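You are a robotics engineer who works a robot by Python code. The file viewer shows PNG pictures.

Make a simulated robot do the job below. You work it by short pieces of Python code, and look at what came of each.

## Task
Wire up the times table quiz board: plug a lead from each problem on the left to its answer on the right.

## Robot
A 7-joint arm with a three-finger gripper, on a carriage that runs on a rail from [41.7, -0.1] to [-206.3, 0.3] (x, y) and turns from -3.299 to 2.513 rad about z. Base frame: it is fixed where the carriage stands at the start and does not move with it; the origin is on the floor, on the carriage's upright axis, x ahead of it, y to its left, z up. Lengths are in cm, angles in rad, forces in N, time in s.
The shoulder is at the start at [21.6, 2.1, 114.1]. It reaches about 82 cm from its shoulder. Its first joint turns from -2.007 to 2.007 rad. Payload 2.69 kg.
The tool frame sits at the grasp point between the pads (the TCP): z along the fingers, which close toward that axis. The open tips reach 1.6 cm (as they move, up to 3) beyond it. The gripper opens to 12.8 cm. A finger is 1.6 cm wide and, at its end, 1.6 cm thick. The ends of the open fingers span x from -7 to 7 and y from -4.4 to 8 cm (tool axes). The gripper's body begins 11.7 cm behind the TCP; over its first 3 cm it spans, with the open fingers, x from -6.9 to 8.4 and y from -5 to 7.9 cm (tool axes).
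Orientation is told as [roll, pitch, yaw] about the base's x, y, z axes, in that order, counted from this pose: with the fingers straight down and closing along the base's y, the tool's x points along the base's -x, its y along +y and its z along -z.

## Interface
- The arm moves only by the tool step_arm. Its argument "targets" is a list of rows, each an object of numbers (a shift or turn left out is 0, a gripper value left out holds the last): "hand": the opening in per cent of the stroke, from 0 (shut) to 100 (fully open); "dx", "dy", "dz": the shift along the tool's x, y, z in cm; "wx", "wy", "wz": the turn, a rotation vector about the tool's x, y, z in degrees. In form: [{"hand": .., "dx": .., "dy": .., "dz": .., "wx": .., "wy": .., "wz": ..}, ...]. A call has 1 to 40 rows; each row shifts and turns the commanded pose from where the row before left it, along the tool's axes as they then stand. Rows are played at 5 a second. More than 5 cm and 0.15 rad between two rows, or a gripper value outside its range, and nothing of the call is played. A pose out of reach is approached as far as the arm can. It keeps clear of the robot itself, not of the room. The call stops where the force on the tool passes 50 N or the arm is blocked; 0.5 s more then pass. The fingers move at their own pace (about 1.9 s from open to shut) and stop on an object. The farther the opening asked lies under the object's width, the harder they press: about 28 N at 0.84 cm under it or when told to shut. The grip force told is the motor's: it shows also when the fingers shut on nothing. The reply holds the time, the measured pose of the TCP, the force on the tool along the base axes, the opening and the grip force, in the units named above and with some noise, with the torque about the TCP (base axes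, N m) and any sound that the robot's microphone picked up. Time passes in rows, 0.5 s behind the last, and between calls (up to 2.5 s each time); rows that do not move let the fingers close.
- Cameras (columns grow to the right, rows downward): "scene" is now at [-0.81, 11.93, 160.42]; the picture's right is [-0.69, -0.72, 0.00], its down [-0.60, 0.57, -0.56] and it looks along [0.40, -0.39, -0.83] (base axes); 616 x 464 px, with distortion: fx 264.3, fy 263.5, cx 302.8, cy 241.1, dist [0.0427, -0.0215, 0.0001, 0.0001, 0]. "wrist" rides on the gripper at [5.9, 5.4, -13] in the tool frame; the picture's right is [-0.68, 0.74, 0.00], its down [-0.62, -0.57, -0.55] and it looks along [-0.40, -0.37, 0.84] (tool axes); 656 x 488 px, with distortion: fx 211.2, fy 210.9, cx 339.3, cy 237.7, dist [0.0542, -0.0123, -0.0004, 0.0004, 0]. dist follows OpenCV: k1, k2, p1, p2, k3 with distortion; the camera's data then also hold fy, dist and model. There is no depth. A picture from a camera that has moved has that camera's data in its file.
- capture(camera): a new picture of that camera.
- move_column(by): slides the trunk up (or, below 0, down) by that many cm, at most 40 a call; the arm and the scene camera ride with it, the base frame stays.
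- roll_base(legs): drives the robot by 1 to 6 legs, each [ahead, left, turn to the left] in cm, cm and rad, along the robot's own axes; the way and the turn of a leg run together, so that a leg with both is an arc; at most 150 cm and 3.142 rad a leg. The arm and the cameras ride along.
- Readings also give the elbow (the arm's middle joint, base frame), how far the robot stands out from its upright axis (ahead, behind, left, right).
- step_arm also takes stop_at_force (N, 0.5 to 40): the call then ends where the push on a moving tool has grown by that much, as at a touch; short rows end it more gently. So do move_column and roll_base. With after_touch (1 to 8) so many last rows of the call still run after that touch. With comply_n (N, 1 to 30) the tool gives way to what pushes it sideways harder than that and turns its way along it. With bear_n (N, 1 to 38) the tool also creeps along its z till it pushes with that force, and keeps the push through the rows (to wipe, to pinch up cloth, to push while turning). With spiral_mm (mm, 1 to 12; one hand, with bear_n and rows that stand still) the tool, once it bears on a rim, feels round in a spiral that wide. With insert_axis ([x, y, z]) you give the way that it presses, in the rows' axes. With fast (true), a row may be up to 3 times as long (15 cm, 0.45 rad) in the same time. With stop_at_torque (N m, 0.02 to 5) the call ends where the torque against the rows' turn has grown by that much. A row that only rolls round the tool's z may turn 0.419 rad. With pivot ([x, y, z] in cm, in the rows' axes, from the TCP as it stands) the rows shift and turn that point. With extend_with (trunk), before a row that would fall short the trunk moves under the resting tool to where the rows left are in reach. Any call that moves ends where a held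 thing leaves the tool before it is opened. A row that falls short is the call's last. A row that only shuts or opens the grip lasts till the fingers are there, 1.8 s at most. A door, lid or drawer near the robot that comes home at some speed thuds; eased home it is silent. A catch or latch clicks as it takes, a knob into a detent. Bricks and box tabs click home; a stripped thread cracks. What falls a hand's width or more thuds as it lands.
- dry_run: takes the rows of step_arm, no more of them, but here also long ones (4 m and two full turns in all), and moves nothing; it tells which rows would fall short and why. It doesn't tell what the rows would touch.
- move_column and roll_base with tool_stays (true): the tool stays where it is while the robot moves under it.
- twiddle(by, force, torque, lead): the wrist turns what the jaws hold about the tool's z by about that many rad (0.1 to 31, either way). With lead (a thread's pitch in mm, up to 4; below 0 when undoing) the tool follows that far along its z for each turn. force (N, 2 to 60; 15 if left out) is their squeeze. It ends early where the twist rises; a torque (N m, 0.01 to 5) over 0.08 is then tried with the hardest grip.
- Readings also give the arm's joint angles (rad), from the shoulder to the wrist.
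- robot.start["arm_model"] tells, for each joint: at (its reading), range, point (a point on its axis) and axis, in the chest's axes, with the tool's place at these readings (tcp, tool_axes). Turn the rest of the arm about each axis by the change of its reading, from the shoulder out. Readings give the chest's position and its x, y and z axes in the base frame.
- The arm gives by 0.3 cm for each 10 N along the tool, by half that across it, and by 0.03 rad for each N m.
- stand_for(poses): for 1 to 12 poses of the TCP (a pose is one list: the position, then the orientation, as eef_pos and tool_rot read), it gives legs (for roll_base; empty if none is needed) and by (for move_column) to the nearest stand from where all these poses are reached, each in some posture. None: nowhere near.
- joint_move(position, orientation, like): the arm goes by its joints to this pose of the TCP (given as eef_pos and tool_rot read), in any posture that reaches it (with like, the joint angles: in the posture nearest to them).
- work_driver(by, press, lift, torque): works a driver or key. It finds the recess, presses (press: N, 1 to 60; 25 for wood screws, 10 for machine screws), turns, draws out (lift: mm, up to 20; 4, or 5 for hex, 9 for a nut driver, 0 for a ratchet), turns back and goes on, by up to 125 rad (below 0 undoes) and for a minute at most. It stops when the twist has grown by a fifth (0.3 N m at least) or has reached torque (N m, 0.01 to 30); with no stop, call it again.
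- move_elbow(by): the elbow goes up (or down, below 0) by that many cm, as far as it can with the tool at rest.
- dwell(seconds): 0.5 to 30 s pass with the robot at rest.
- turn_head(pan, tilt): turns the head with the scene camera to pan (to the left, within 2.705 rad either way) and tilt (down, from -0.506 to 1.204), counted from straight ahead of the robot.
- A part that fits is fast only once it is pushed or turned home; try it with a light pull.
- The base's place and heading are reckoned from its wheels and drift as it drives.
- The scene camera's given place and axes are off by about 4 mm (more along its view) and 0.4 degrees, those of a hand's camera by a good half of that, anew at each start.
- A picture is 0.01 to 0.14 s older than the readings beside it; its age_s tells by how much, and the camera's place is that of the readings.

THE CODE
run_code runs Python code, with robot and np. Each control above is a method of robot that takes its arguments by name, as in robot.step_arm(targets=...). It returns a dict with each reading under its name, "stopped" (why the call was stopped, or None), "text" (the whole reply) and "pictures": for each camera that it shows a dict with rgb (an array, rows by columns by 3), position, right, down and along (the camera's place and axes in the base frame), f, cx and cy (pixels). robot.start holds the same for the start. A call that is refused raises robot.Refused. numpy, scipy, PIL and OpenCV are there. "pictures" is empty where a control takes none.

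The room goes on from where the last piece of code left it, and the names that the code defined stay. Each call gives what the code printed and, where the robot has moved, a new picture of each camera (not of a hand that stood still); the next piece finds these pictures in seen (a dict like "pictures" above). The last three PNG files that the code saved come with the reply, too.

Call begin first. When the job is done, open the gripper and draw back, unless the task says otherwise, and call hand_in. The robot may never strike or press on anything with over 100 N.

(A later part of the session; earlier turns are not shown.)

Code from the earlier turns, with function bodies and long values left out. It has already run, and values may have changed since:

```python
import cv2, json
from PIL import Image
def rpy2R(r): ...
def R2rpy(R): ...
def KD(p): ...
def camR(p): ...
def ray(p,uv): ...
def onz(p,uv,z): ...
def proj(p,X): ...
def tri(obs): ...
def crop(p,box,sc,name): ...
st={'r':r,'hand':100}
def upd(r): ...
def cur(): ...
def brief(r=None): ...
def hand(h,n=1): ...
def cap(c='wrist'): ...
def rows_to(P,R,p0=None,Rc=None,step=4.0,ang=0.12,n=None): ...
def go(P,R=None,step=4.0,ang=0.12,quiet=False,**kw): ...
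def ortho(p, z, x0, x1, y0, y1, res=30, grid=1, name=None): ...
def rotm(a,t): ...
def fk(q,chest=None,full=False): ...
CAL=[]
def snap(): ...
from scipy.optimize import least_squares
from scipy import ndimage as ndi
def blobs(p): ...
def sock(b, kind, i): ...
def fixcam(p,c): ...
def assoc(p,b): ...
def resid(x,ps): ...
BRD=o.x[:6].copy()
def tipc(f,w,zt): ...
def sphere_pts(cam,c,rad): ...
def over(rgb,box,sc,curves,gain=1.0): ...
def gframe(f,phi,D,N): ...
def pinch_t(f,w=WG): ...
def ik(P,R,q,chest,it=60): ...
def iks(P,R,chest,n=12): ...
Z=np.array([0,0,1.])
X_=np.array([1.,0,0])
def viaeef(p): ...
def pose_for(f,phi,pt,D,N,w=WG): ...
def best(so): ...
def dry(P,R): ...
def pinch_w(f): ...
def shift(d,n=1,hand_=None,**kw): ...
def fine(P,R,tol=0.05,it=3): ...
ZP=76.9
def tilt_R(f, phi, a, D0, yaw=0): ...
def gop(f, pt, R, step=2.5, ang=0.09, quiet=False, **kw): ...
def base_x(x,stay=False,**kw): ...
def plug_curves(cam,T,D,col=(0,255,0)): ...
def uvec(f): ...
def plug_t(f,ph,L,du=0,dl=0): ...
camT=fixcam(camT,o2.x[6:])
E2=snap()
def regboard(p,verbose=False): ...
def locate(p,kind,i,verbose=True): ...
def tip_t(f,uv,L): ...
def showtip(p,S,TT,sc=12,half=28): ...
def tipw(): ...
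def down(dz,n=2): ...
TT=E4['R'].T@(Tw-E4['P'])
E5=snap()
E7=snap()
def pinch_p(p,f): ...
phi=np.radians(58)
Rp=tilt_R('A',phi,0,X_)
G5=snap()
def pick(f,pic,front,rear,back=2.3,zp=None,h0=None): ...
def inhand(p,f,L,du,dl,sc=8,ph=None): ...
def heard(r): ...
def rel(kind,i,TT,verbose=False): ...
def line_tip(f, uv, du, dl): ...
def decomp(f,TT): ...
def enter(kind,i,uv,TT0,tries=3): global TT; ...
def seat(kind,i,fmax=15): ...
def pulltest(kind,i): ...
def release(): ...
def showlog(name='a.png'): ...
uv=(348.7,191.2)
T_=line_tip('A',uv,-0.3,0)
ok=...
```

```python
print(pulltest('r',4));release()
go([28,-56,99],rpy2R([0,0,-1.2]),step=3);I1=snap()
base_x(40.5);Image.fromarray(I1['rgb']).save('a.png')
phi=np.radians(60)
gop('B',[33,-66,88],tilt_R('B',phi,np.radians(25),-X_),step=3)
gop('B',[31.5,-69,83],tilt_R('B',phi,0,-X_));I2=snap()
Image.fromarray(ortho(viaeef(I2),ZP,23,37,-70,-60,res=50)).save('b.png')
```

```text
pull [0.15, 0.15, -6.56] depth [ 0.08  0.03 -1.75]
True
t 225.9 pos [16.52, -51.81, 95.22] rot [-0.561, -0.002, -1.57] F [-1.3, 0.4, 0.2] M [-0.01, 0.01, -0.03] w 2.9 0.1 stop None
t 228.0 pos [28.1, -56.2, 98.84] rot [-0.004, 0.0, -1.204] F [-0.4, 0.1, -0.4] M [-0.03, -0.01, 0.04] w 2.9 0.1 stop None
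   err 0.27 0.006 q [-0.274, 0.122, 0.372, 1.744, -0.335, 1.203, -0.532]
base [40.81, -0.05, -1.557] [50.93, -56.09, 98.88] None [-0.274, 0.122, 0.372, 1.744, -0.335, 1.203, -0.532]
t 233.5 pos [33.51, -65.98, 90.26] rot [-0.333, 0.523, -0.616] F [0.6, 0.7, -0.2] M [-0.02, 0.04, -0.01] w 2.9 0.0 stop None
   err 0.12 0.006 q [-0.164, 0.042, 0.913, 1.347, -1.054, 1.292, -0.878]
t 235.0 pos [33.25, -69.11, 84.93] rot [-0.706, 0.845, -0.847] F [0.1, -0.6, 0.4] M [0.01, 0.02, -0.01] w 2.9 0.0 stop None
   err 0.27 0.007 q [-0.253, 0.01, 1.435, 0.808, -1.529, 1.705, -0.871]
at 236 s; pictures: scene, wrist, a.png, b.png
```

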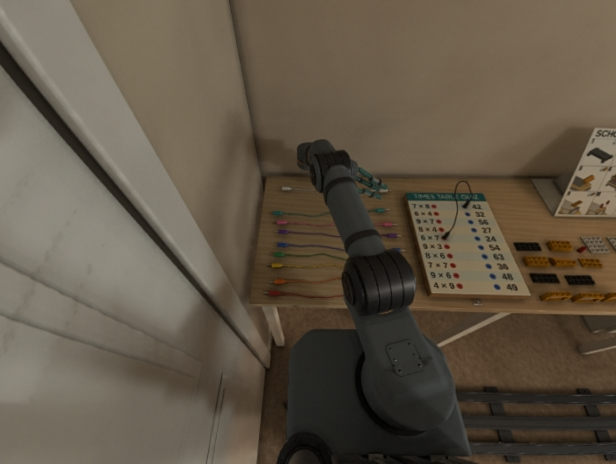

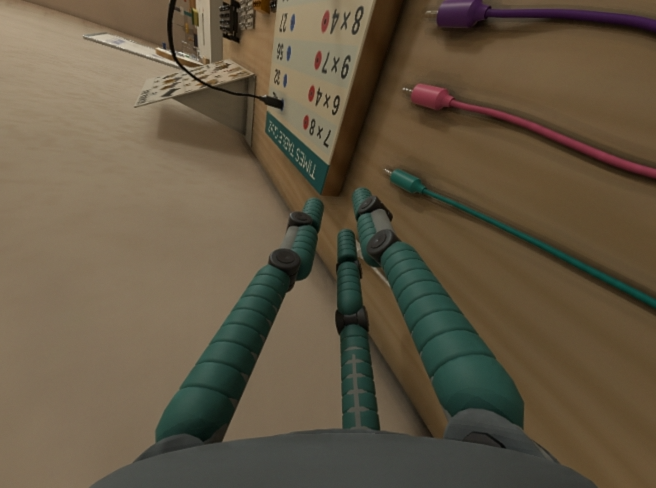

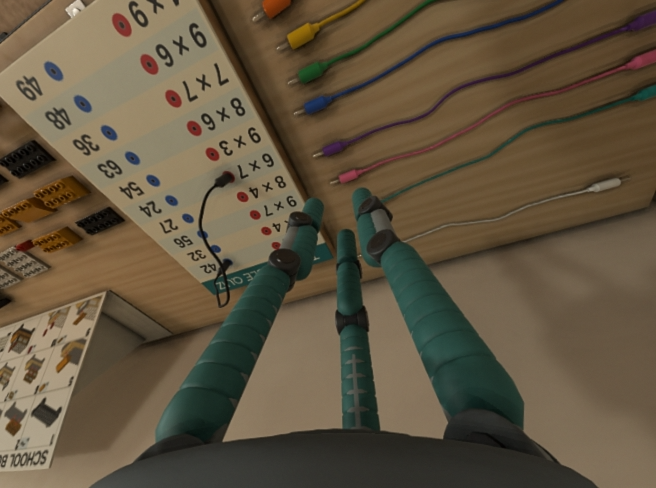

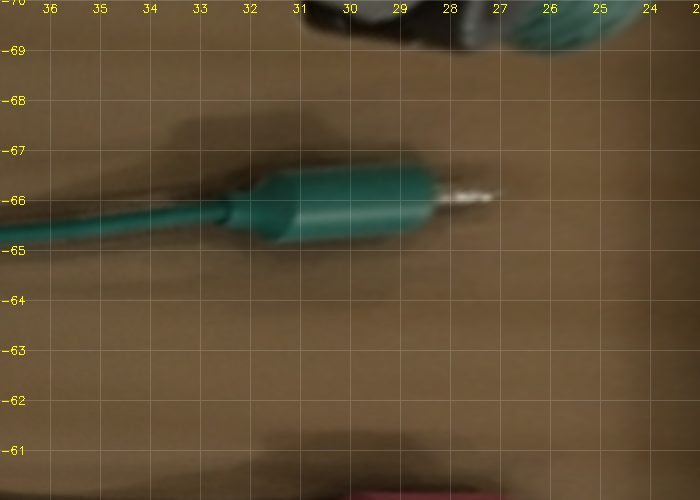

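```python
def dirv(deg): return np.array([np.cos(np.radians(deg)),np.sin(np.radians(deg)),0])
def Rn(f,N,a=90): return tilt_R(f,phi,np.radians(a),dirv(N))
def yaw_to(f,pt,N0,N1,a,parts=None,**kw):
    n=parts or int(np.ceil(abs(N1-N0)/70));p0=pinch_w(f)
    for k in range(1,n+1):
        r=gop(f,p0+(np.array(pt)-p0)*k/n,Rn(f,N0+(N1-N0)*k/n,a),quiet=k<n,**kw)
        if r['stopped']: return False
    return True
ok=pick('B',I2,(28.6,-66.03),(31.5,-65.85),back=2.3);print(ok)
if ok:
    H1=snap()
    gop('B',[27,-65,85],Rn('B',180,60))
    base_x(22,True)
    yaw_to('B',[21,-65,85.5],180,35,60)
    gop('B',[11.3,-66.1,85.2],Rn('B',35),step=1.5);H2=snap()
    Image.fromarray(np.vstack([inhand(p,'B',4.3,-0.35,-0.05) for p in(H1,H2)])).save('a.png')
```

```text
touch True [-0.03  0.08  0.  ]
t 244.4 pos [32.37, -65.71, 78.82] rot [-0.73, 0.851, -0.813] F [0.6, 1.2, 0.2] M [0.04, 0.0, 0.02] w 1.82 27.2 stop None
t 247.1 pos [32.41, -65.74, 83.85] rot [-0.715, 0.853, -0.804] F [0.6, -0.4, 0.5] M [0.01, -0.01, 0.0] w 1.82 27.1 stop None
True
t 250.5 pos [26.21, -64.82, 87.26] rot [-0.007, -0.001, -0.525] F [-0.3, 0.2, -0.7] M [-0.03, 0.0, -0.01] w 1.77 27.1 stop None
   err 0.17 0.007 q [0.222, 0.049, 0.862, 1.349, -0.291, 1.082, -1.595]
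base [21.9, -0.38, -1.561] [26.13, -64.92, 87.28] None [-0.021, -0.049, 0.808, 1.466, -0.264, 1.007, -1.244]
t 262.0 pos [21.55, -64.49, 87.79] rot [-0.001, 0.002, -3.053] F [-0.4, 0.7, -0.2] M [-0.01, 0.02, 0.03] w 1.77 27.2 stop None
   err 0.15 0.003 q [-0.265, 0.386, 0.815, 1.428, -0.281, 1.051, 1.093]
t 263.8 pos [13.0, -65.16, 86.59] rot [0.278, -0.444, -3.113] F [-1.1, 0.5, -0.3] M [-0.02, -0.04, -0.01] w 1.77 27.3 stop None
   err 0.27 0.006 q [-0.698, 0.908, 0.812, 1.696, -1.117, 0.487, 2.04]
at 264 s; pictures: scene, wrist, a.png
```

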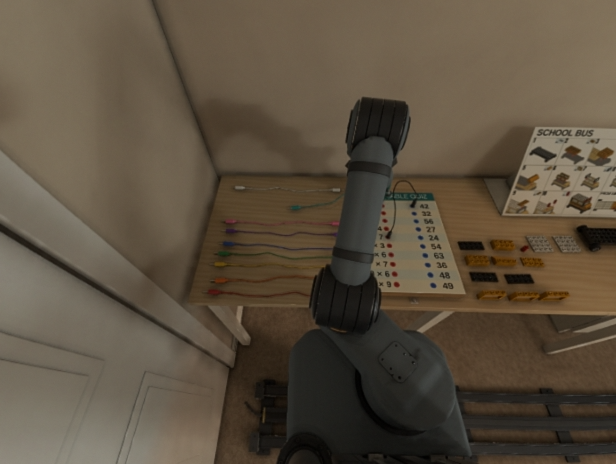

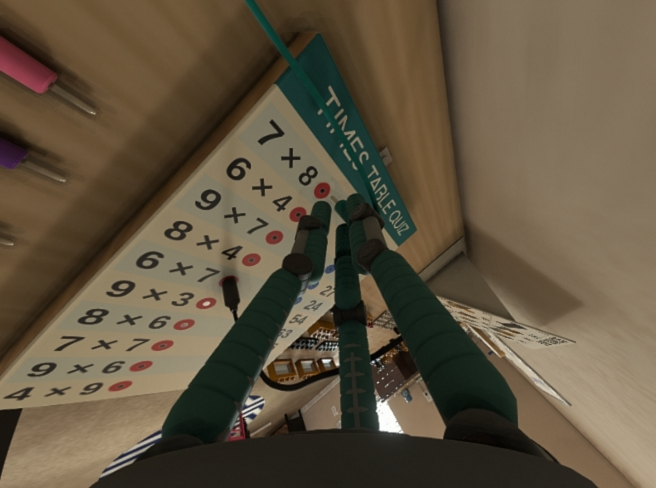

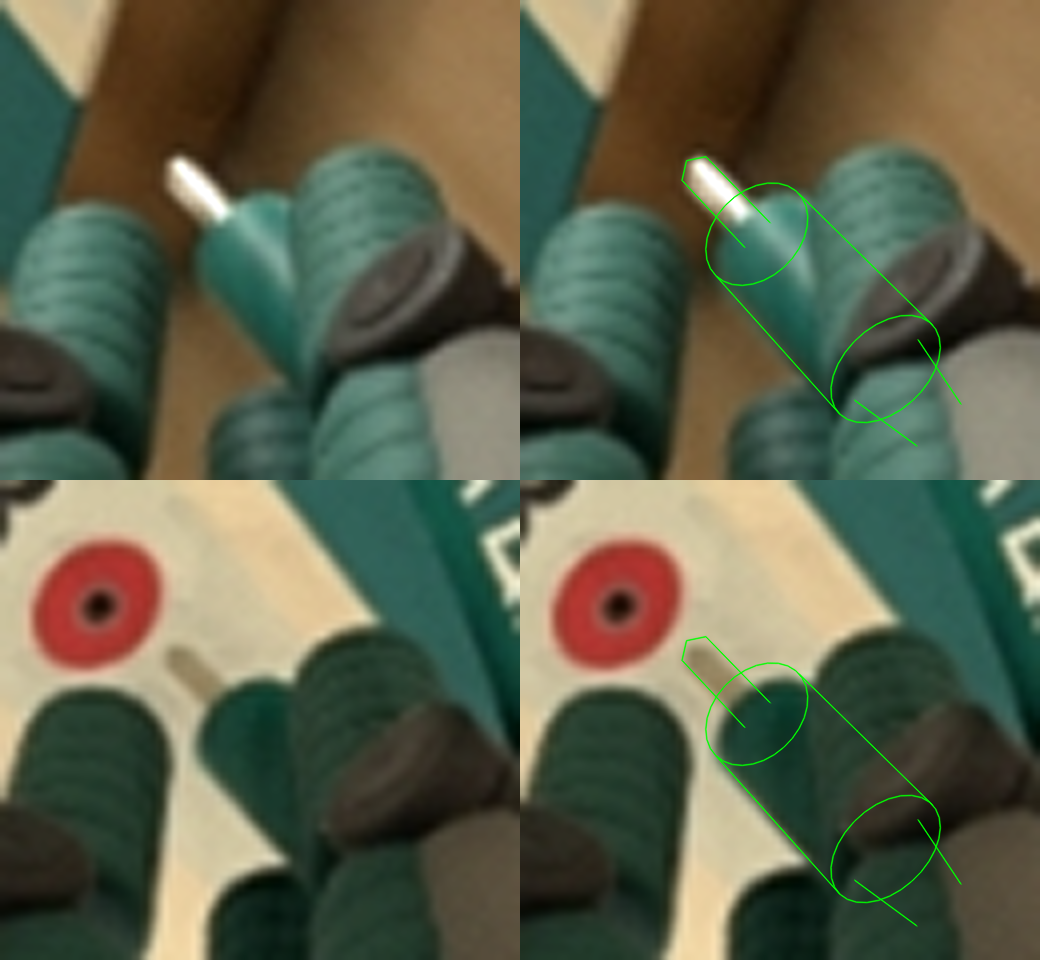

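```python
DU={'A':(-0.3,0.0),'B':(-0.35,-0.05)}
def insert(kind,i,crop_xy):
    uv=(310+crop_xy[0]/8-0.5,175+crop_xy[1]/8-0.5);f=st['f']
    T_=line_tip(f,uv,*DU[f]);print(decomp(f,T_))
    ok=enter(kind,i,uv,T_) and seat(kind,i) and pulltest(kind,i)
    showlog('log.png');print('inserted',ok);return ok
if insert('r',0,(174,174)):
    release()
    go([36,-62,96],rpy2R([0,0,-np.pi/2]),step=3);J1=snap()
    ortho(viaeef(J1),ZP,30,56,-76,-56,res=30,name='b.png')
```

```text
[ 4.03 -0.32 -0.09]
board [-0.209, 0.017, -0.047, 0.003] 9 rms 0.09
try 0 aim [ 0.   -0.01  0.5 ] end [-0.03  0.01 -0.13] stopped True [0.07, 0.7, 0.07] []
  touch; tip from hole [0.08 0.01 0.  ] L,du,dl [ 3.9  -0.23 -0.02]
try 1 aim [0.02 0.02 0.49] end [-0.01 -0.02  0.1 ] stopped True [0.58, 0.13, -0.11] []
  touch; tip from hole [-0.09 -0.02  0.  ] L,du,dl [ 4.   -0.31 -0.07]
try 2 aim [0.01 0.01 0.54] end [ 0.07 -0.01 -0.44] stopped True [-0.22, -0.25, 0.05] []
3.0 2.1 2.4 3.9 7.0 8.8 8.8 7.7* 12.0 Traceback (most recent call last):
  File "code26", line 12, in locate
    b,a=regboard(p,verbose);S=sock(b,kind,i)
        ~~~~~~~~^^^^^^^^^^^
  File "code26", line 7, in regboard
    o=least_squares(f,np.zeros(4),loss='soft_l1',f_scale=0.4)
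  File "code26", line 6, in f
    return np.r_[(proj(q,[sock(b,k,i) for k,i,uv in a])-np.array([uv for k,i,uv in a])).ravel(),x[2]/0.3*0.4,x[3]/0.005*0.4]
                  ~~~~^^^^^^^^^^^^^^^^^^^^^^^^^^^^^^^^^
  File "code2", line 19, in proj
    Xc=(X-np.array(p['position']))@camR(p)
        ~^~~~~~~~~~~~~~~~~~~~~~~~
ValueError: operands could not be broadcast together with shapes (1,0) (3,)
at 293 s; pictures: scene, wrist
```

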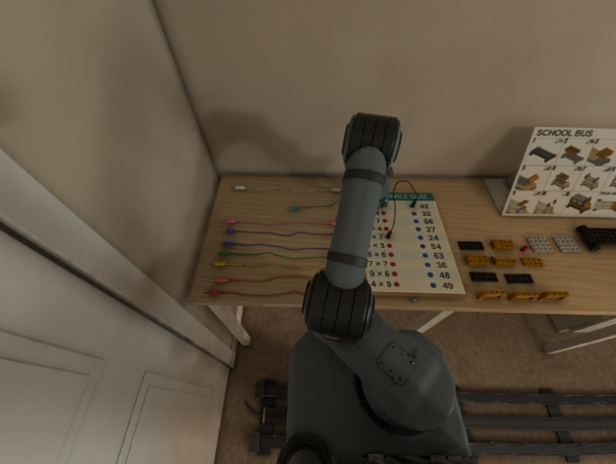

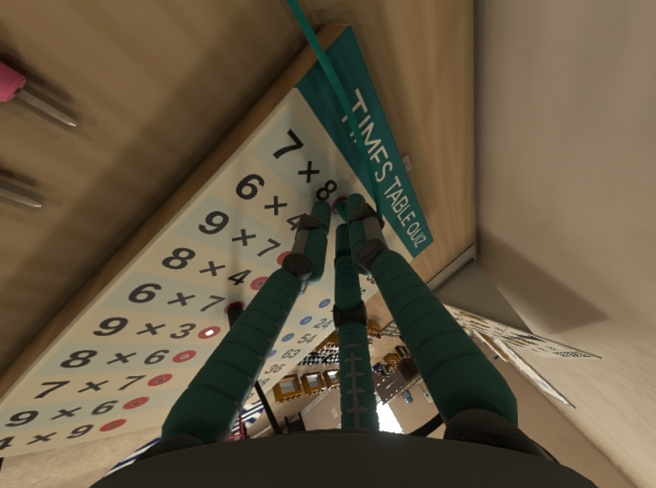

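```python
RES=16;BX0,BX1,BY0,BY1=-9,21,-74,-30
def gray_ortho(q,b):
    # picture of the board in the board's own (nominal) place
    dR=rotm([0,0,1],-(b[3]-BRD[3]));q=dict(q)
    q['position']=dR@(np.array(q['position'])-b[:3])+BRD[:3]
    for k in('right','down','along'): q[k]=dR@np.array(q[k])
    return ortho(q,BRD[2],BX0,BX1,BY0,BY1,res=RES,grid=0)
tm=[]
for p in CAL[1:]+[E2]:
    b,a=regboard(p);im=gray_ortho(viaeef(p),b).astype(float)
    bad=((im[...,1]>1.25*im[...,0])&(im[...,1]>0.9*im[...,2]))|(im.sum(-1)<3)
    bad=ndi.binary_dilation(ndi.binary_opening(bad,iterations=2),iterations=22)
    g=im[...,1]/np.percentile(im[...,1][~bad],80);g[bad]=np.nan;tm.append(g)
TM=np.nanmedian(tm,0);TM=np.nan_to_num(TM,nan=1.0).astype('f4')
Image.fromarray(np.clip(TM*200,0,255).astype('u1')).save('a.png')
FEAT=[(x,sock(BRD,'r',i)[1]) for i in range(10) for x in(17.9,15.6,13.4,11.25,0.25,-3.0,-4.6)]
def regtex(p,verbose=False):
    q=viaeef(p);b=np.r_[BRD[:4],3.5,11.0]
    for it,sr in enumerate((11,4)):
        g=gray_ortho(q,b)[...,1].astype('f4');uvs=[];Xs=[];W=[];h=22
        for (x,y) in FEAT:
            c=int(round((BX1-x)*RES));r_=int(round((y-BY0)*RES))
            t=TM[r_-h:r_+h+1,c-h:c+h+1];gi=g[r_-h-sr:r_+h+sr+1,c-h-sr:c+h+sr+1]
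            if gi.shape!=(2*(h+sr)+1,)*2 or (gi==0).mean()>0.02 or t.std()<0.1: continue
            m=cv2.matchTemplate(gi,t,cv2.TM_CCOEFF_NORMED);_,mx,_,(u,v)=cv2.minMaxLoc(m)
            if mx<0.86 or not(0<u<2*sr and 0<v<2*sr): continue
            du=0.5*(m[v,u-1]-m[v,u+1])/(m[v,u-1]-2*mx+m[v,u+1]);dv=0.5*(m[v-1,u]-m[v+1,u])/(m[v-1,u]-2*mx+m[v+1,u])
            X0=np.array([BX1-c/RES,BY0+r_/RES,BRD[2]]);X1=X0+np.array([-(u+du-sr),v+dv-sr,0])/RES
            uvs.append(proj(q,rotm([0,0,1],b[3]-BRD[3])@(X1-BRD[:3])+b[:3])[0]);Xs.append(X0-BRD[:3])
        if len(Xs)<3: return None,0
        Xs=np.array(Xs);uvs=np.array(uvs)
        def f(x): return np.r_[(proj(q,Xs@rotm([0,0,1],x[3]).T+BRD[:3]+x[:3])-uvs).ravel(),x[2]/0.2*0.4,x[3]/0.005*0.4]
        o=least_squares(f,np.zeros(4),loss='soft_l1',f_scale=0.3);b=np.r_[BRD[:4]+o.x,3.5,11.0]
    if verbose: print('tex',np.round(o.x,3).tolist(),len(Xs),'rms',round(float(np.sqrt(np.mean(o.fun**2))),2))
    return b,len(Xs)
for p in (E2,E5,E7,H2):
    regboard(p,True);regtex(p,True)
def locate(p,kind,i,verbose=True):
    b,n=regtex(p,verbose)
    if b is None: print('no registration');b=st.get('b',BRD)
    st['b']=b;return sock(b,kind,i)
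print(rel('r',0,TT,True)[2]);print(pulltest('r',0))
```

```text
code41:15: RuntimeWarning: All-NaN slice encountered
  TM=np.nanmedian(tm,0);TM=np.nan_to_num(TM,nan=1.0).astype('f4')
board [-0.008, 0.001, 0.106, 0.001] 9 rms 0.09
tex [-0.031, -0.001, 0.12, 0.002] 31 rms 0.1
board [-0.208, 0.07, 0.145, 0.004] 9 rms 0.16
tex [-0.23, 0.067, 0.159, 0.005] 30 rms 0.11
board [-0.147, -0.067, 0.014, 0.002] 8 rms 0.13
tex [-0.182, -0.073, 0.032, 0.003] 29 rms 0.13
board [-0.206, 0.008, -0.036, 0.002] 9 rms 0.1
tex [-0.214, 0.0, -0.018, 0.004] 34 rms 0.14
tex [-0.117, 0.151, 0.055, 0.002] 32 rms 0.19
[-0.01 -0.01 -1.77]
pull [0.99, -0.08, -2.85] depth [-0.    0.   -1.75]
True
at 297 s; pictures: scene, wrist, a.png
```

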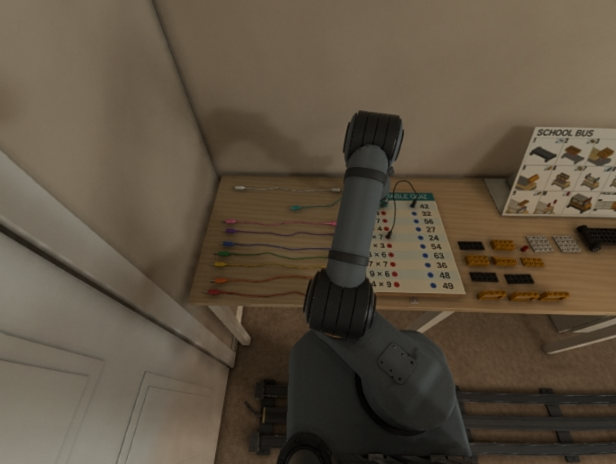

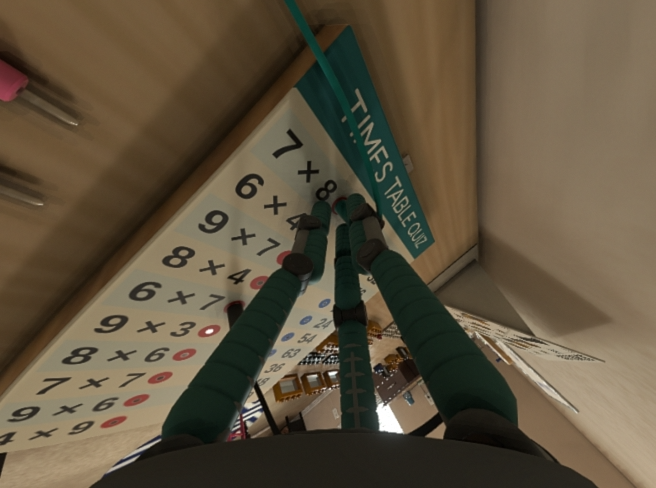

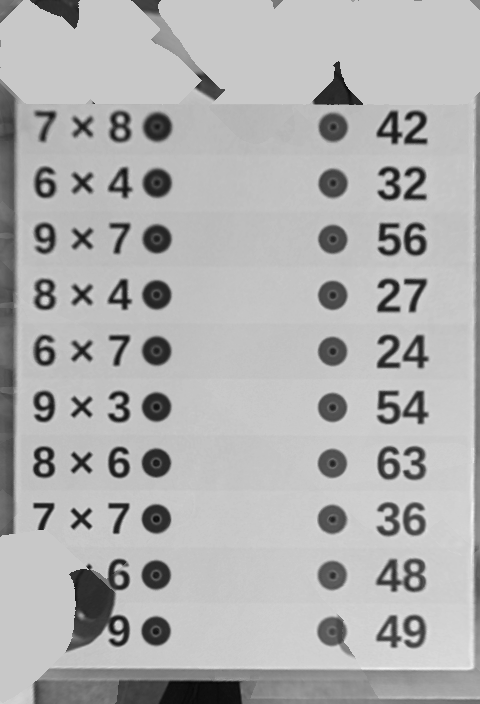

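```python
b,a=regboard(CAL[0]);im=gray_ortho(viaeef(CAL[0]),b)[...,1].astype('f4')
TM[535:665,18:135]=(im/np.percentile(im[535:665,18:135],80))[535:665,18:135]
import types
def enter(kind,i,uv,TT0,tries=4):
    global TT
    TT=TT0;st['log']=[]
    for t in range(tries):
        p,S,e=rel(kind,i,TT,t==0)
        shift(np.array([0,0,0.5])-e,max(1,int(np.linalg.norm(e)/0.5)))
        p,S,e=rel(kind,i,TT)
        if np.linalg.norm(e[:2])>0.035:
            shift([-e[0],-e[1],0],1);p,S,e=rel(kind,i,TT)
        if t==0: st['log'].append(showtip(p,S,TT,6))
        r=shift([0,0,-(e[2]+0.5)],10,stop_at_force=4)
        p,S,e2=rel(kind,i,TT);print('try',t,'aim',e,'end',e2,'stopped',bool(r['stopped']),st['r']['mean force'],heard(r))
        st['log'].append(showtip(p,S,TT,6))
        if e2[2]<-0.33 and (not r['stopped'] or e2[2]<-0.4): return True
        if not r['stopped']: continue
        Tw=onz(viaeef(p),uv,S[2]);TT=p['R'].T@(Tw-p['P']);print('  touch; tip from hole',Tw-S,'L,du,dl',decomp(st['f'],TT))
        shift([0,0,0.5],2)
    return False
release()
go([30,-61,98],rpy2R([0,0,-2.4]),step=3)
go([42,-61,95],rpy2R([0,0,-np.pi/2]),step=3);J1=snap()
ortho(viaeef(J1),ZP,30,56,-76,-56,res=30,name='b.png');
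```

```text
t 300.1 pos [15.37, -63.05, 95.17] rot [0.279, -0.449, -3.114] F [-0.3, 0.0, 0.3] M [0.02, -0.01, -0.02] w 2.93 0.1 stop None
t 301.9 pos [30.04, -60.78, 97.96] rot [0.0, -0.004, -2.399] F [-0.5, 1.0, -0.6] M [-0.02, 0.0, -0.02] w 2.93 0.1 stop None
   err 0.23 0.004 q [-0.365, 0.321, 0.538, 1.496, -0.37, 1.302, 0.527]
t 303.8 pos [41.89, -61.06, 95.09] rot [0.002, 0.003, -1.567] F [-0.2, -0.5, 0.2] M [-0.03, -0.02, -0.01] w 2.93 0.1 stop None
   err 0.15 0.005 q [-0.398, 0.087, 0.677, 1.372, -0.358, 1.292, -0.042]
at 304 s; pictures: scene, wrist, b.png
```

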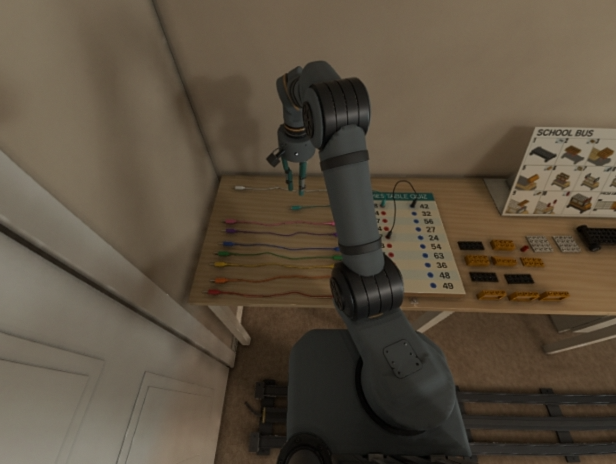

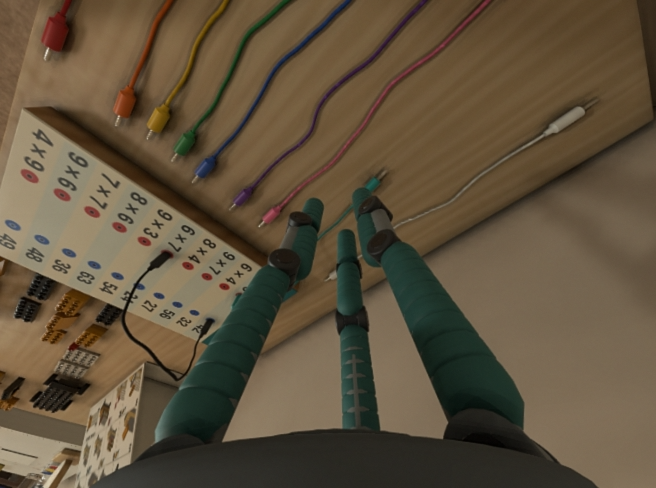

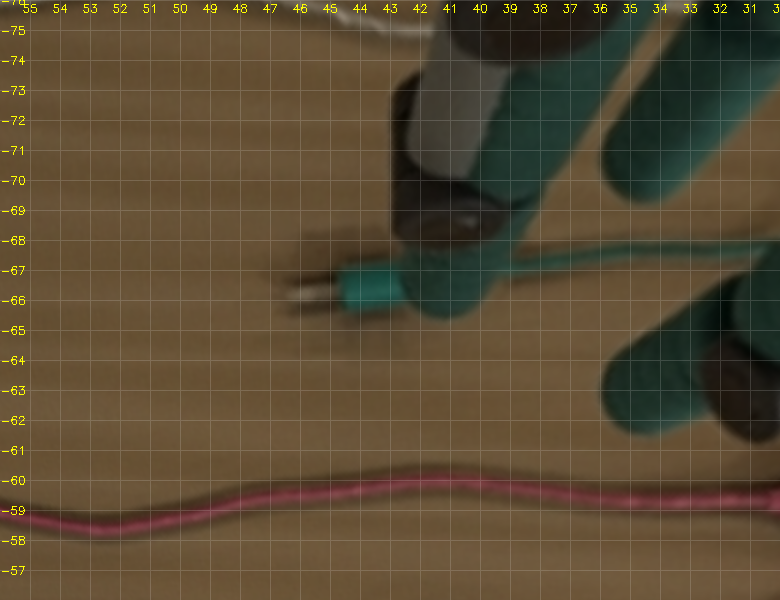

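```python
def look2(x,y,N=0,zoom=(7,5)):
    global phi
    phi=np.radians(58)
    gop('A',[x,y-2,88],Rn('A',N,25),step=3,quiet=True)
    gop('A',[x-0.5,y-3.3,82.5],Rn('A',N,0));p=snap()
    ortho(viaeef(p),ZP,int(x)-zoom[0],int(x)+zoom[0],int(y)-zoom[1],int(y)+zoom[1],res=50,name='b.png');return p
print(tri([(viaeef(J1),(180,380)),(viaeef(I1),(224,307))]),tri([(viaeef(J1),(124,320)),(viaeef(I1),(200,220))]))
J2=look2(42.5,-66.5,5)
```

```text
(array([  8.16, -64.82,  93.43]), [0.01, 0.01]) (array([ 11.97, -54.16,  90.94]), [0.36, 0.36])
t 307.8 pos [40.65, -69.81, 84.37] rot [1.017, 0.001, -1.486] F [0.4, -0.2, -1.1] M [-0.01, -0.1, -0.04] w 2.96 0.1 stop None
   err 0.16 0.005 q [0.065, 0.035, 1.511, 0.628, 0.501, 1.688, -1.084]
at 308 s; pictures: scene, wrist, b.png
```

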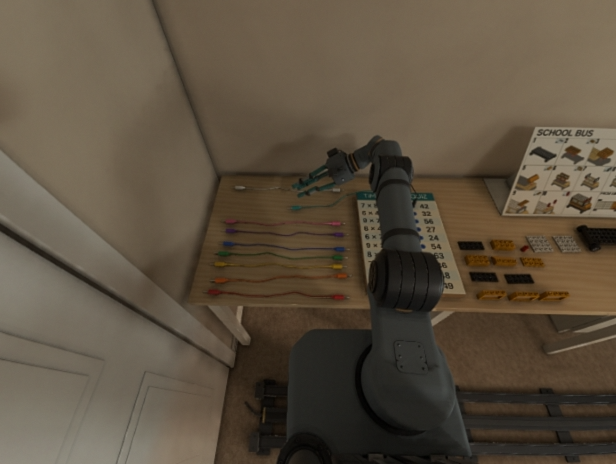

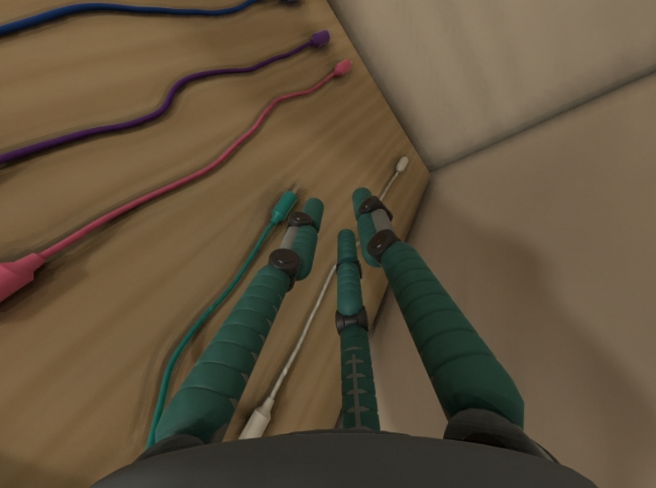

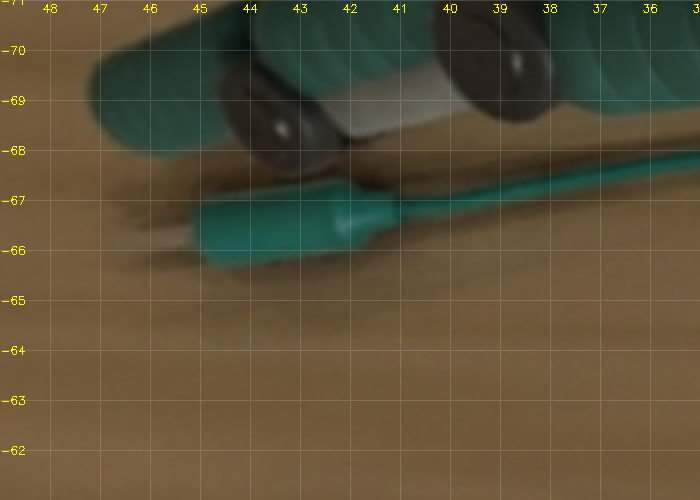

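```python
ok=pick('A',J2,(44.85,-66.38),(41.95,-66.72),back=2.35);print(ok)
if ok:
    H1=snap()
    gop('A',[34,-65,89],Rn('A',0,40))
    gop('A',[24,-65,97],Rn('A',-30,58))
    gop('A',[19,-65,99],Rn('A',-90,58));H2=snap()
    Image.fromarray(np.vstack([inhand(p,'A',4.1,-0.3,0) for p in(H1,H2)])).save('a.png')
```

```text
touch True [-0.18 -0.02  0.13]
t 321.2 pos [40.92, -67.0, 79.02] rot [1.009, 0.001, -1.457] F [0.2, 0.7, 0.6] M [0.01, 0.01, 0.0] w 1.69 25.7 stop None
t 323.7 pos [40.95, -67.03, 83.96] rot [1.006, 0.0, -1.456] F [-0.2, 0.6, 0.6] M [-0.02, 0.02, -0.01] w 1.69 25.7 stop None
True
t 326.4 pos [34.06, -64.95, 91.59] rot [0.311, -0.005, -1.57] F [-1.0, 1.3, 1.0] M [-0.01, 0.02, -0.03] w 1.69 25.2 stop None
   err 0.2 0.006 q [-0.145, 0.134, 0.754, 1.442, 0.072, 1.134, -0.508]
t 328.2 pos [24.87, -65.38, 99.26] rot [-0.002, 0.0, -2.096] F [0.6, 0.8, -0.1] M [-0.04, 0.02, 0.03] w 1.69 25.0 stop None
   err 0.14 0.003 q [-0.164, 0.176, 0.67, 1.203, -0.442, 1.51, 0.087]
t 330.9 pos [18.96, -65.94, 101.2] rot [-0.001, 0.003, -3.14] F [-0.1, 0.4, -0.6] M [-0.02, 0.0, -0.02] w 1.69 25.8 stop None
   err 0.11 0.004 q [-0.185, 0.337, 0.71, 1.042, -0.501, 1.665, 0.927]
at 332 s; pictures: scene, wrist, a.png
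```

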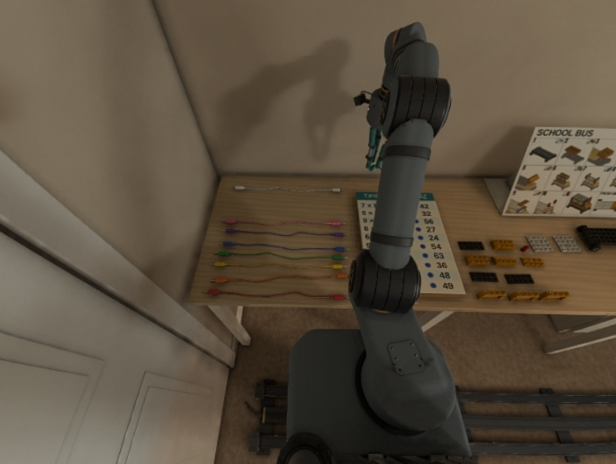

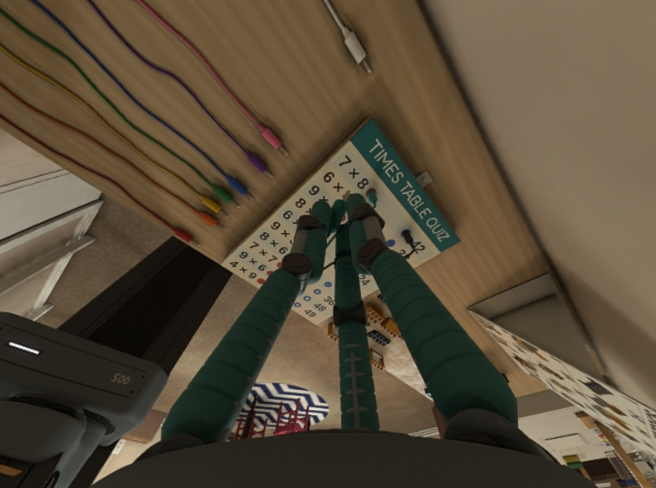

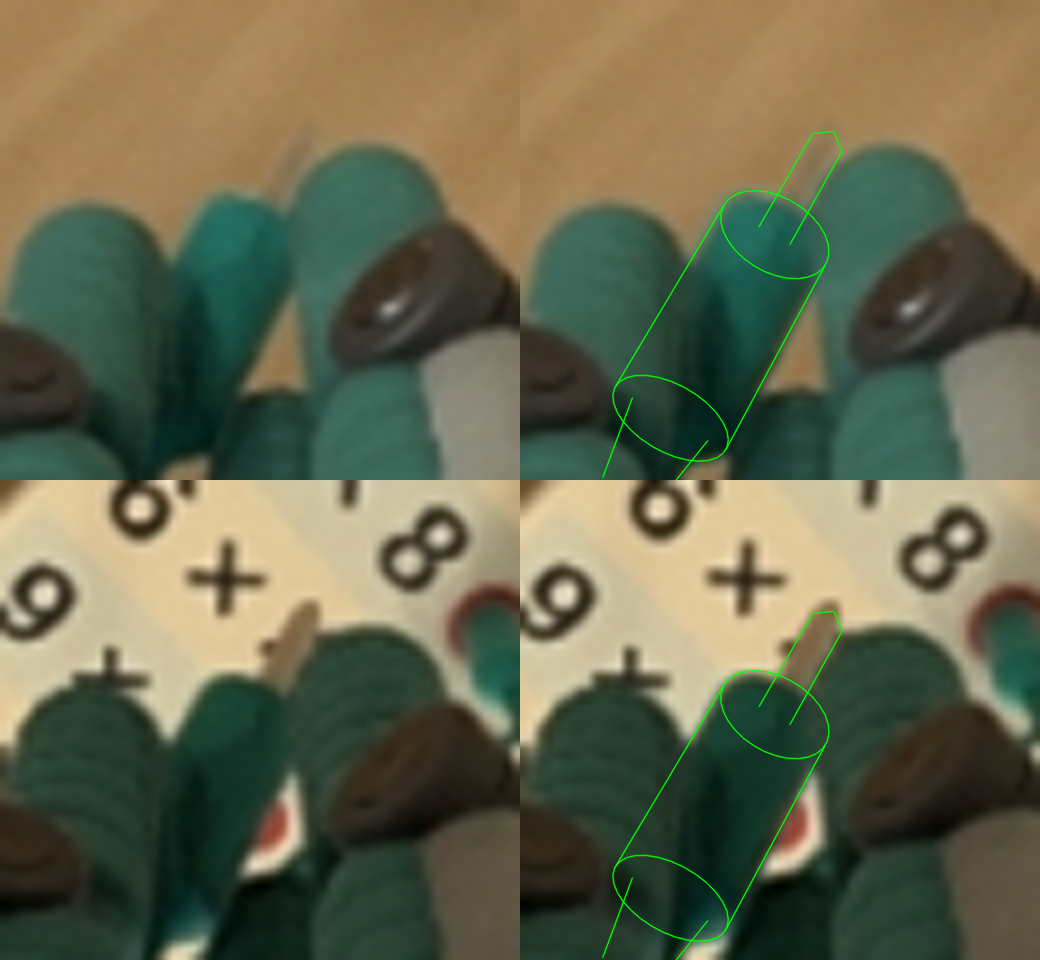

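```python
gop('A',[19,-63,99],Rn('A',-130,58),stop_at_force=4)
base_x(4,stop_at_force=4);brief()
gop('A',[-2,-59,96],Rn('A',-180,85),stop_at_force=4);K1=snap()
gop('A',[-0.5,-59.1,88],Rn('A',-180,90),stop_at_force=4)
gop('A',[0.25,-59.1,85.2],Rn('A',-180,90),stop_at_force=4);H2=snap()
Image.fromarray(inhand(H2,'A',4.1,-0.3,0)).save('a.png')
```

```text
t 335.6 pos [18.32, -63.71, 101.15] rot [-0.003, 0.002, 2.442] F [-1.1, -0.1, -0.7] M [0.01, -0.02, 0.02] w 1.69 25.8 stop None
   err 0.17 0.004 q [-0.319, 0.538, 0.651, 1.154, -0.471, 1.599, 1.592]
base [4.61, -0.28, -1.56] [0.71, -63.54, 101.31] None [-0.319, 0.538, 0.649, 1.155, -0.471, 1.599, 1.59]
t 339.6 pos [0.71, -63.54, 101.31] rot [-0.003, 0.004, 2.444] F [0.1, -0.4, -0.5] M [-0.01, -0.01, -0.01] w 1.69 26.3 stop None
t 343.1 pos [-3.65, -59.0, 97.45] rot [-0.474, -0.002, 1.568] F [-0.5, -0.1, -0.4] M [0.0, 0.02, 0.01] w 1.69 26.2 stop None
   err 0.21 0.004 q [-0.208, 0.794, 0.752, 1.251, -0.122, 1.705, 1.932]
t 347.4 pos [-2.42, -59.0, 89.59] rot [-0.559, -0.004, 1.575] F [-1.0, 0.2, 0.9] M [-0.04, 0.0, -0.02] w 1.69 26.0 stop None
   err 0.18 0.006 q [-0.236, 0.84, 0.935, 1.286, 0.021, 1.536, 1.881]
t 349.1 pos [-1.75, -59.24, 86.55] rot [-0.558, 0.001, 1.564] F [-0.2, -0.4, -0.1] M [0.04, 0.0, -0.01] w 1.69 26.1 stop None
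   err 0.21 0.007 q [-0.272, 0.874, 0.99, 1.311, 0.08, 1.438, 1.883]
at 350 s; pictures: scene, wrist, a.png
```

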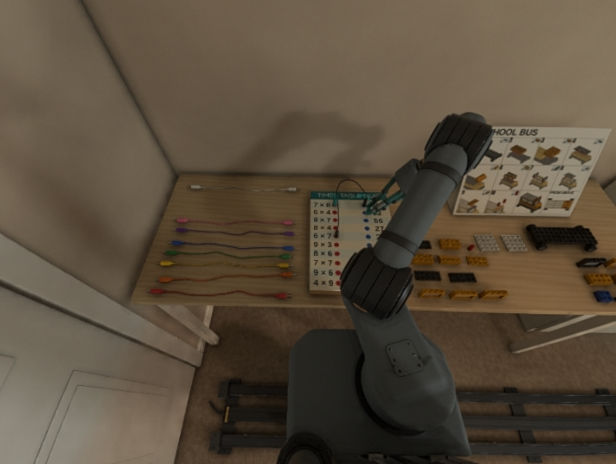

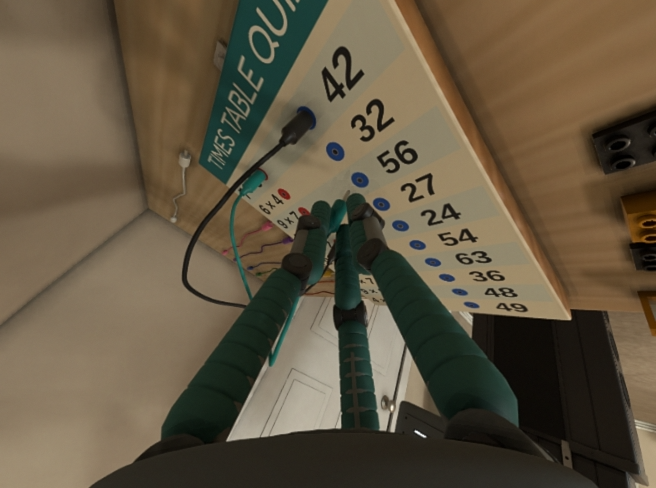

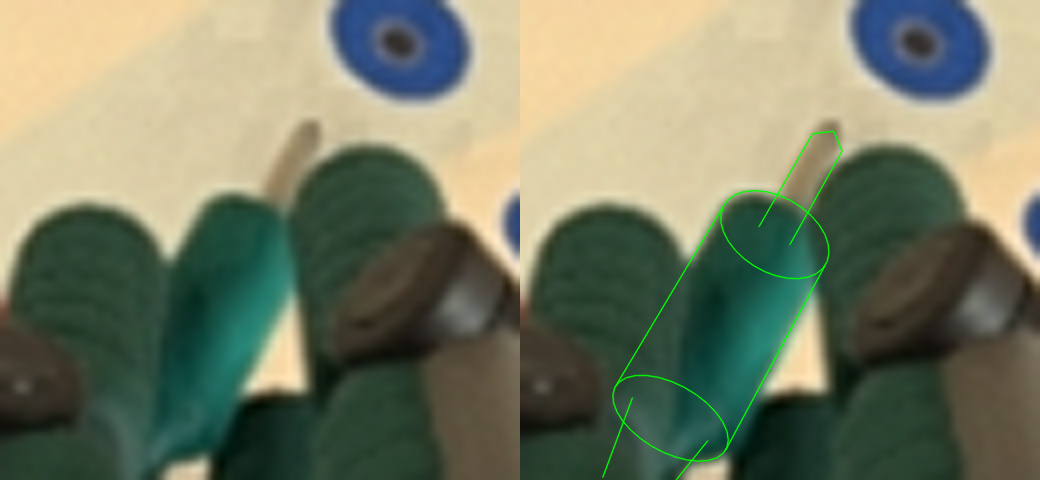

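```python
def ret_from_blue(y,N=-180,z=102):
    p=pinch_w('A');gop('A',[p[0],p[1],z-2],Rn('A',N,90),quiet=True,step=3)
    gop('A',[-3,y,z],Rn('A',N+55,58),quiet=True,step=3)
    yaw_to('A',[2,y,z],N+55,-20,58,step=3,ang=0.13)
def look1(x,y,N=180,zoom=(7,5)):
    global phi
    phi=np.radians(60)
    base_x(40.5)
    gop('B',[x+4,y-2,89],Rn('B',N,35),step=3,quiet=True)
    gop('B',[x+1,y-2.8,83],Rn('B',N,0));p=snap()
    ortho(viaeef(p),ZP,int(x)-zoom[0],int(x)+zoom[0],int(y)-zoom[1],int(y)+zoom[1],res=50,name='b.png');return p
if insert('b',2,(313,124)):
    release();ret_from_blue(-58)
    L1=look1(29,-59.3)
    crop(cap('scene'),(380,150,560,310),5,'c.png')
```

```text
[ 4.19 -0.32 -0.05]
tex [-0.107, 0.05, 0.013, 0.001] 34 rms 0.15
try 0 aim [-0.03 -0.    0.46] end [ 0.04 -0.   -0.46] stopped False [0.4, -0.36, 0.17] []
1.9 3.2 2.6 2.2 5.3 6.5 8.7 8.5 8.3* 11.5 
depth [ 0.01 -0.06 -1.84] ['heard: snap'] [-0.3, -0.38, 11.38] [0.01, -0.26, 0.01]
pull [0.27, -3.03, -4.05] depth [-0.01 -0.05 -1.85]
Traceback (most recent call last):
  File "code46", line 13, in <module>
    if insert('b',2,(313,124)):
       ~~~~~~^^^^^^^^^^^^^^^^^
  File "code40", line 7, in insert
    showlog('log.png');print('inserted',ok);return ok
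    ~~~~~~~^^^^^^^^^^^
  File "code37", line 52, in showlog
    Image.fromarray(np.vstack([np.hstack(L[k:k+3]) for k in range(0,len(L),3)])).save(name)
                               ~~~~~~~~~^^^^^^^^^^
ValueError: all the input array dimensions except for the concatenation axis must match exactly, but along dimension 0, the array at index 0 has size 336 and the array at index 2 has size 448
at 374 s; pictures: scene, wrist
```

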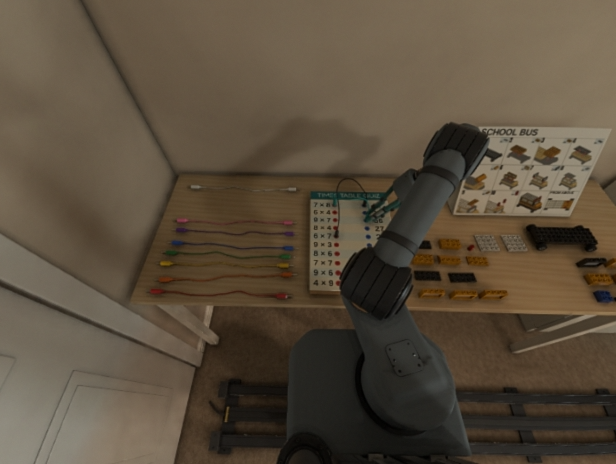

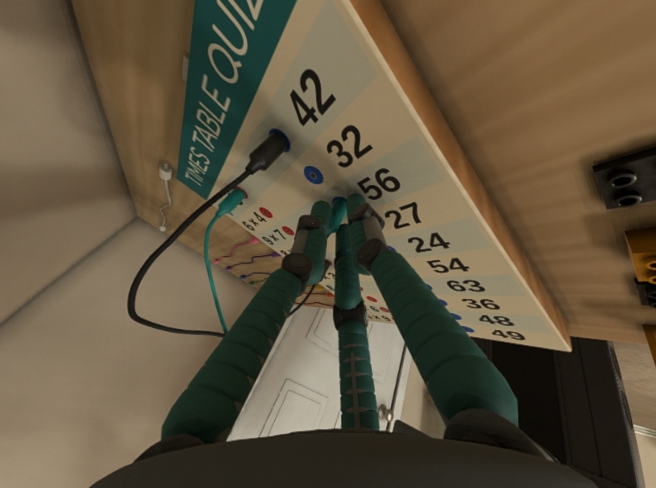

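```python
def showlog(name='a.png'):
    Image.fromarray(np.hstack([cv2.resize(x,(280,280)) for x in st['log']])).save(name)
def insert(kind,i,crop_xy):
    uv=(310+crop_xy[0]/8-0.5,175+crop_xy[1]/8-0.5);f=st['f']
    T_=line_tip(f,uv,*DU[f]);print(decomp(f,T_))
    ok=enter(kind,i,uv,T_) and seat(kind,i) and pulltest(kind,i)
    if not ok: showlog('log.png')
    print('inserted',ok);return ok
release();ret_from_blue(-58)
L1=look1(29,-59.3)
crop(cap('scene'),(380,150,560,310),4,'c.png')
```

```text
t 379.3 pos [-5.21, -58.86, 95.23] rot [-0.556, 0.003, 1.563] F [0.1, 0.7, -0.2] M [0.02, -0.01, -0.03] w 2.96 0.0 stop None
t 387.3 pos [2.87, -58.16, 104.3] rot [0.003, -0.001, -1.925] F [0.4, -0.9, 0.0] M [-0.01, -0.01, -0.04] w 2.96 0.1 stop None
   err 0.16 0.006 q [-0.133, 0.251, 0.365, 1.515, -0.433, 1.496, -0.188]
base [40.4, 0.07, -1.562] [38.82, -58.23, 104.21] None [-0.133, 0.251, 0.367, 1.513, -0.431, 1.497, -0.185]
t 395.6 pos [31.63, -62.14, 84.82] rot [-0.716, 0.849, -0.866] F [-0.9, -0.4, -1.0] M [0.02, 0.01, 0.03] w 2.96 0.0 stop None
   err 0.11 0.007 q [-0.236, -0.028, 1.208, 1.426, -1.503, 1.48, -0.419]
at 396 s; pictures: scene, wrist, b.png, c.png
```

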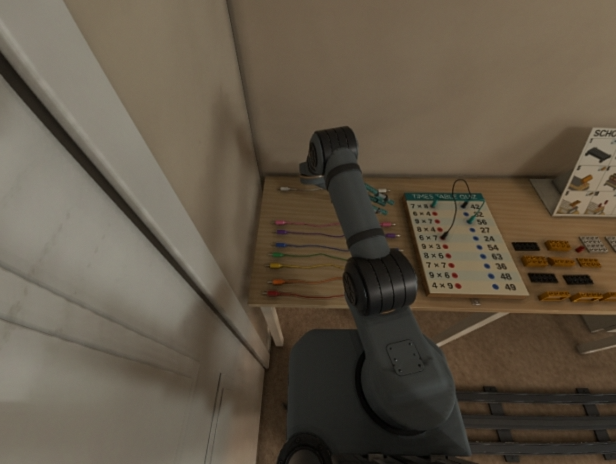

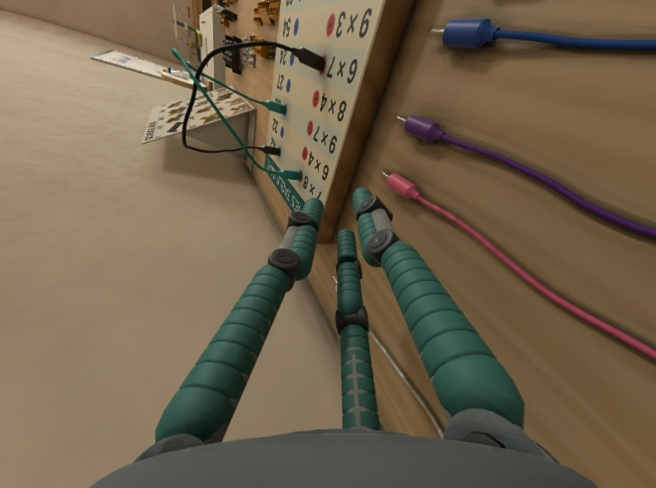

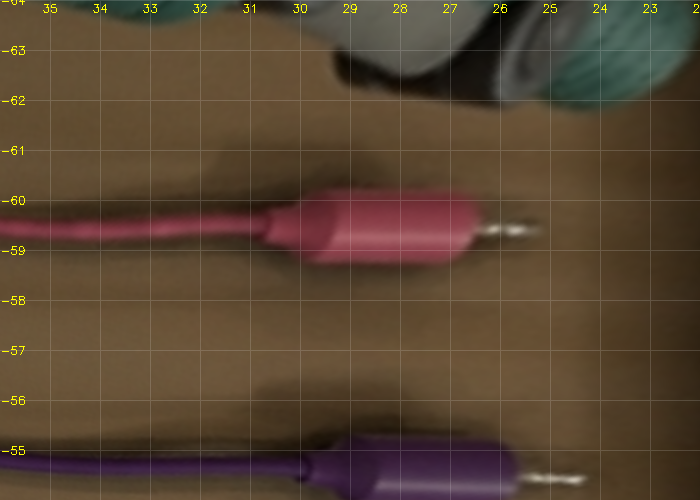

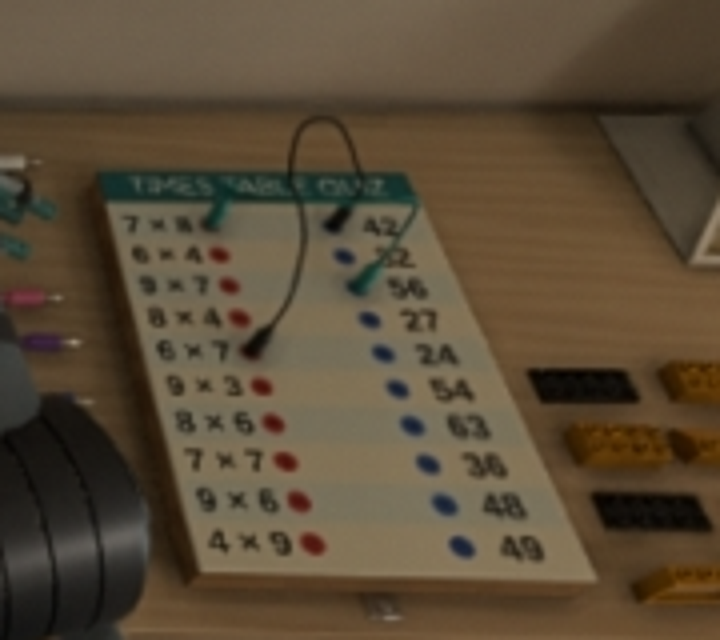

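```python
def to_red(i,N=35,bx=22):
    S=sock(BRD,'r',i);p=pinch_w('B');y=min(p[1],S[1]+1)
    gop('B',[28,(p[1]+y)/2,85],Rn('B',180,60),quiet=True)
    base_x(bx,True)
    yaw_to('B',[23,y,85.5],180,N,60,ang=0.12)
    gop('B',[17,S[1],85.3],Rn('B',N),step=1.5,quiet=True)
    gop('B',[S[0],S[1],85.2],Rn('B',N),step=1.5,stop_at_force=4);p=snap()
    Image.fromarray(inhand(p,'B',4.1,*DU['B'])).save('a.png');return p
ok=pick('B',L1,(26.75,-59.45),(29.7,-59.48),back=2.35);print(ok)
if ok: H2=to_red(1)
```

```text
touch True [-0.07  0.12  0.07]
t 404.2 pos [30.52, -59.38, 78.9] rot [-0.711, 0.856, -0.869] F [-0.2, 0.1, 1.1] M [-0.01, -0.01, 0.0] w 1.76 26.6 stop None
t 406.9 pos [30.59, -59.38, 83.9] rot [-0.707, 0.852, -0.865] F [0.4, 0.1, -1.0] M [0.02, 0.01, 0.03] w 1.76 26.8 stop None
True
base [22.02, -0.09, -1.561] [27.01, -60.47, 87.32] None [-0.033, -0.068, 0.684, 1.735, -0.216, 0.836, -1.154]
t 420.2 pos [23.77, -61.11, 87.78] rot [-0.005, 0.0, -3.052] F [-0.2, 0.9, -0.8] M [0.0, 0.0, -0.02] w 1.76 26.6 stop None
   err 0.08 0.006 q [-0.3, 0.382, 0.716, 1.646, -0.243, 0.916, 1.169]
t 424.6 pos [12.45, -61.47, 86.84] rot [0.281, -0.452, -3.12] F [0.6, 0.8, -0.8] M [0.03, -0.01, -0.01] w 1.76 26.3 stop None
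   err 0.32 0.004 q [-0.752, 0.998, 0.744, 1.859, -1.332, 0.421, 2.271]
at 425 s; pictures: scene, wrist, a.png
```

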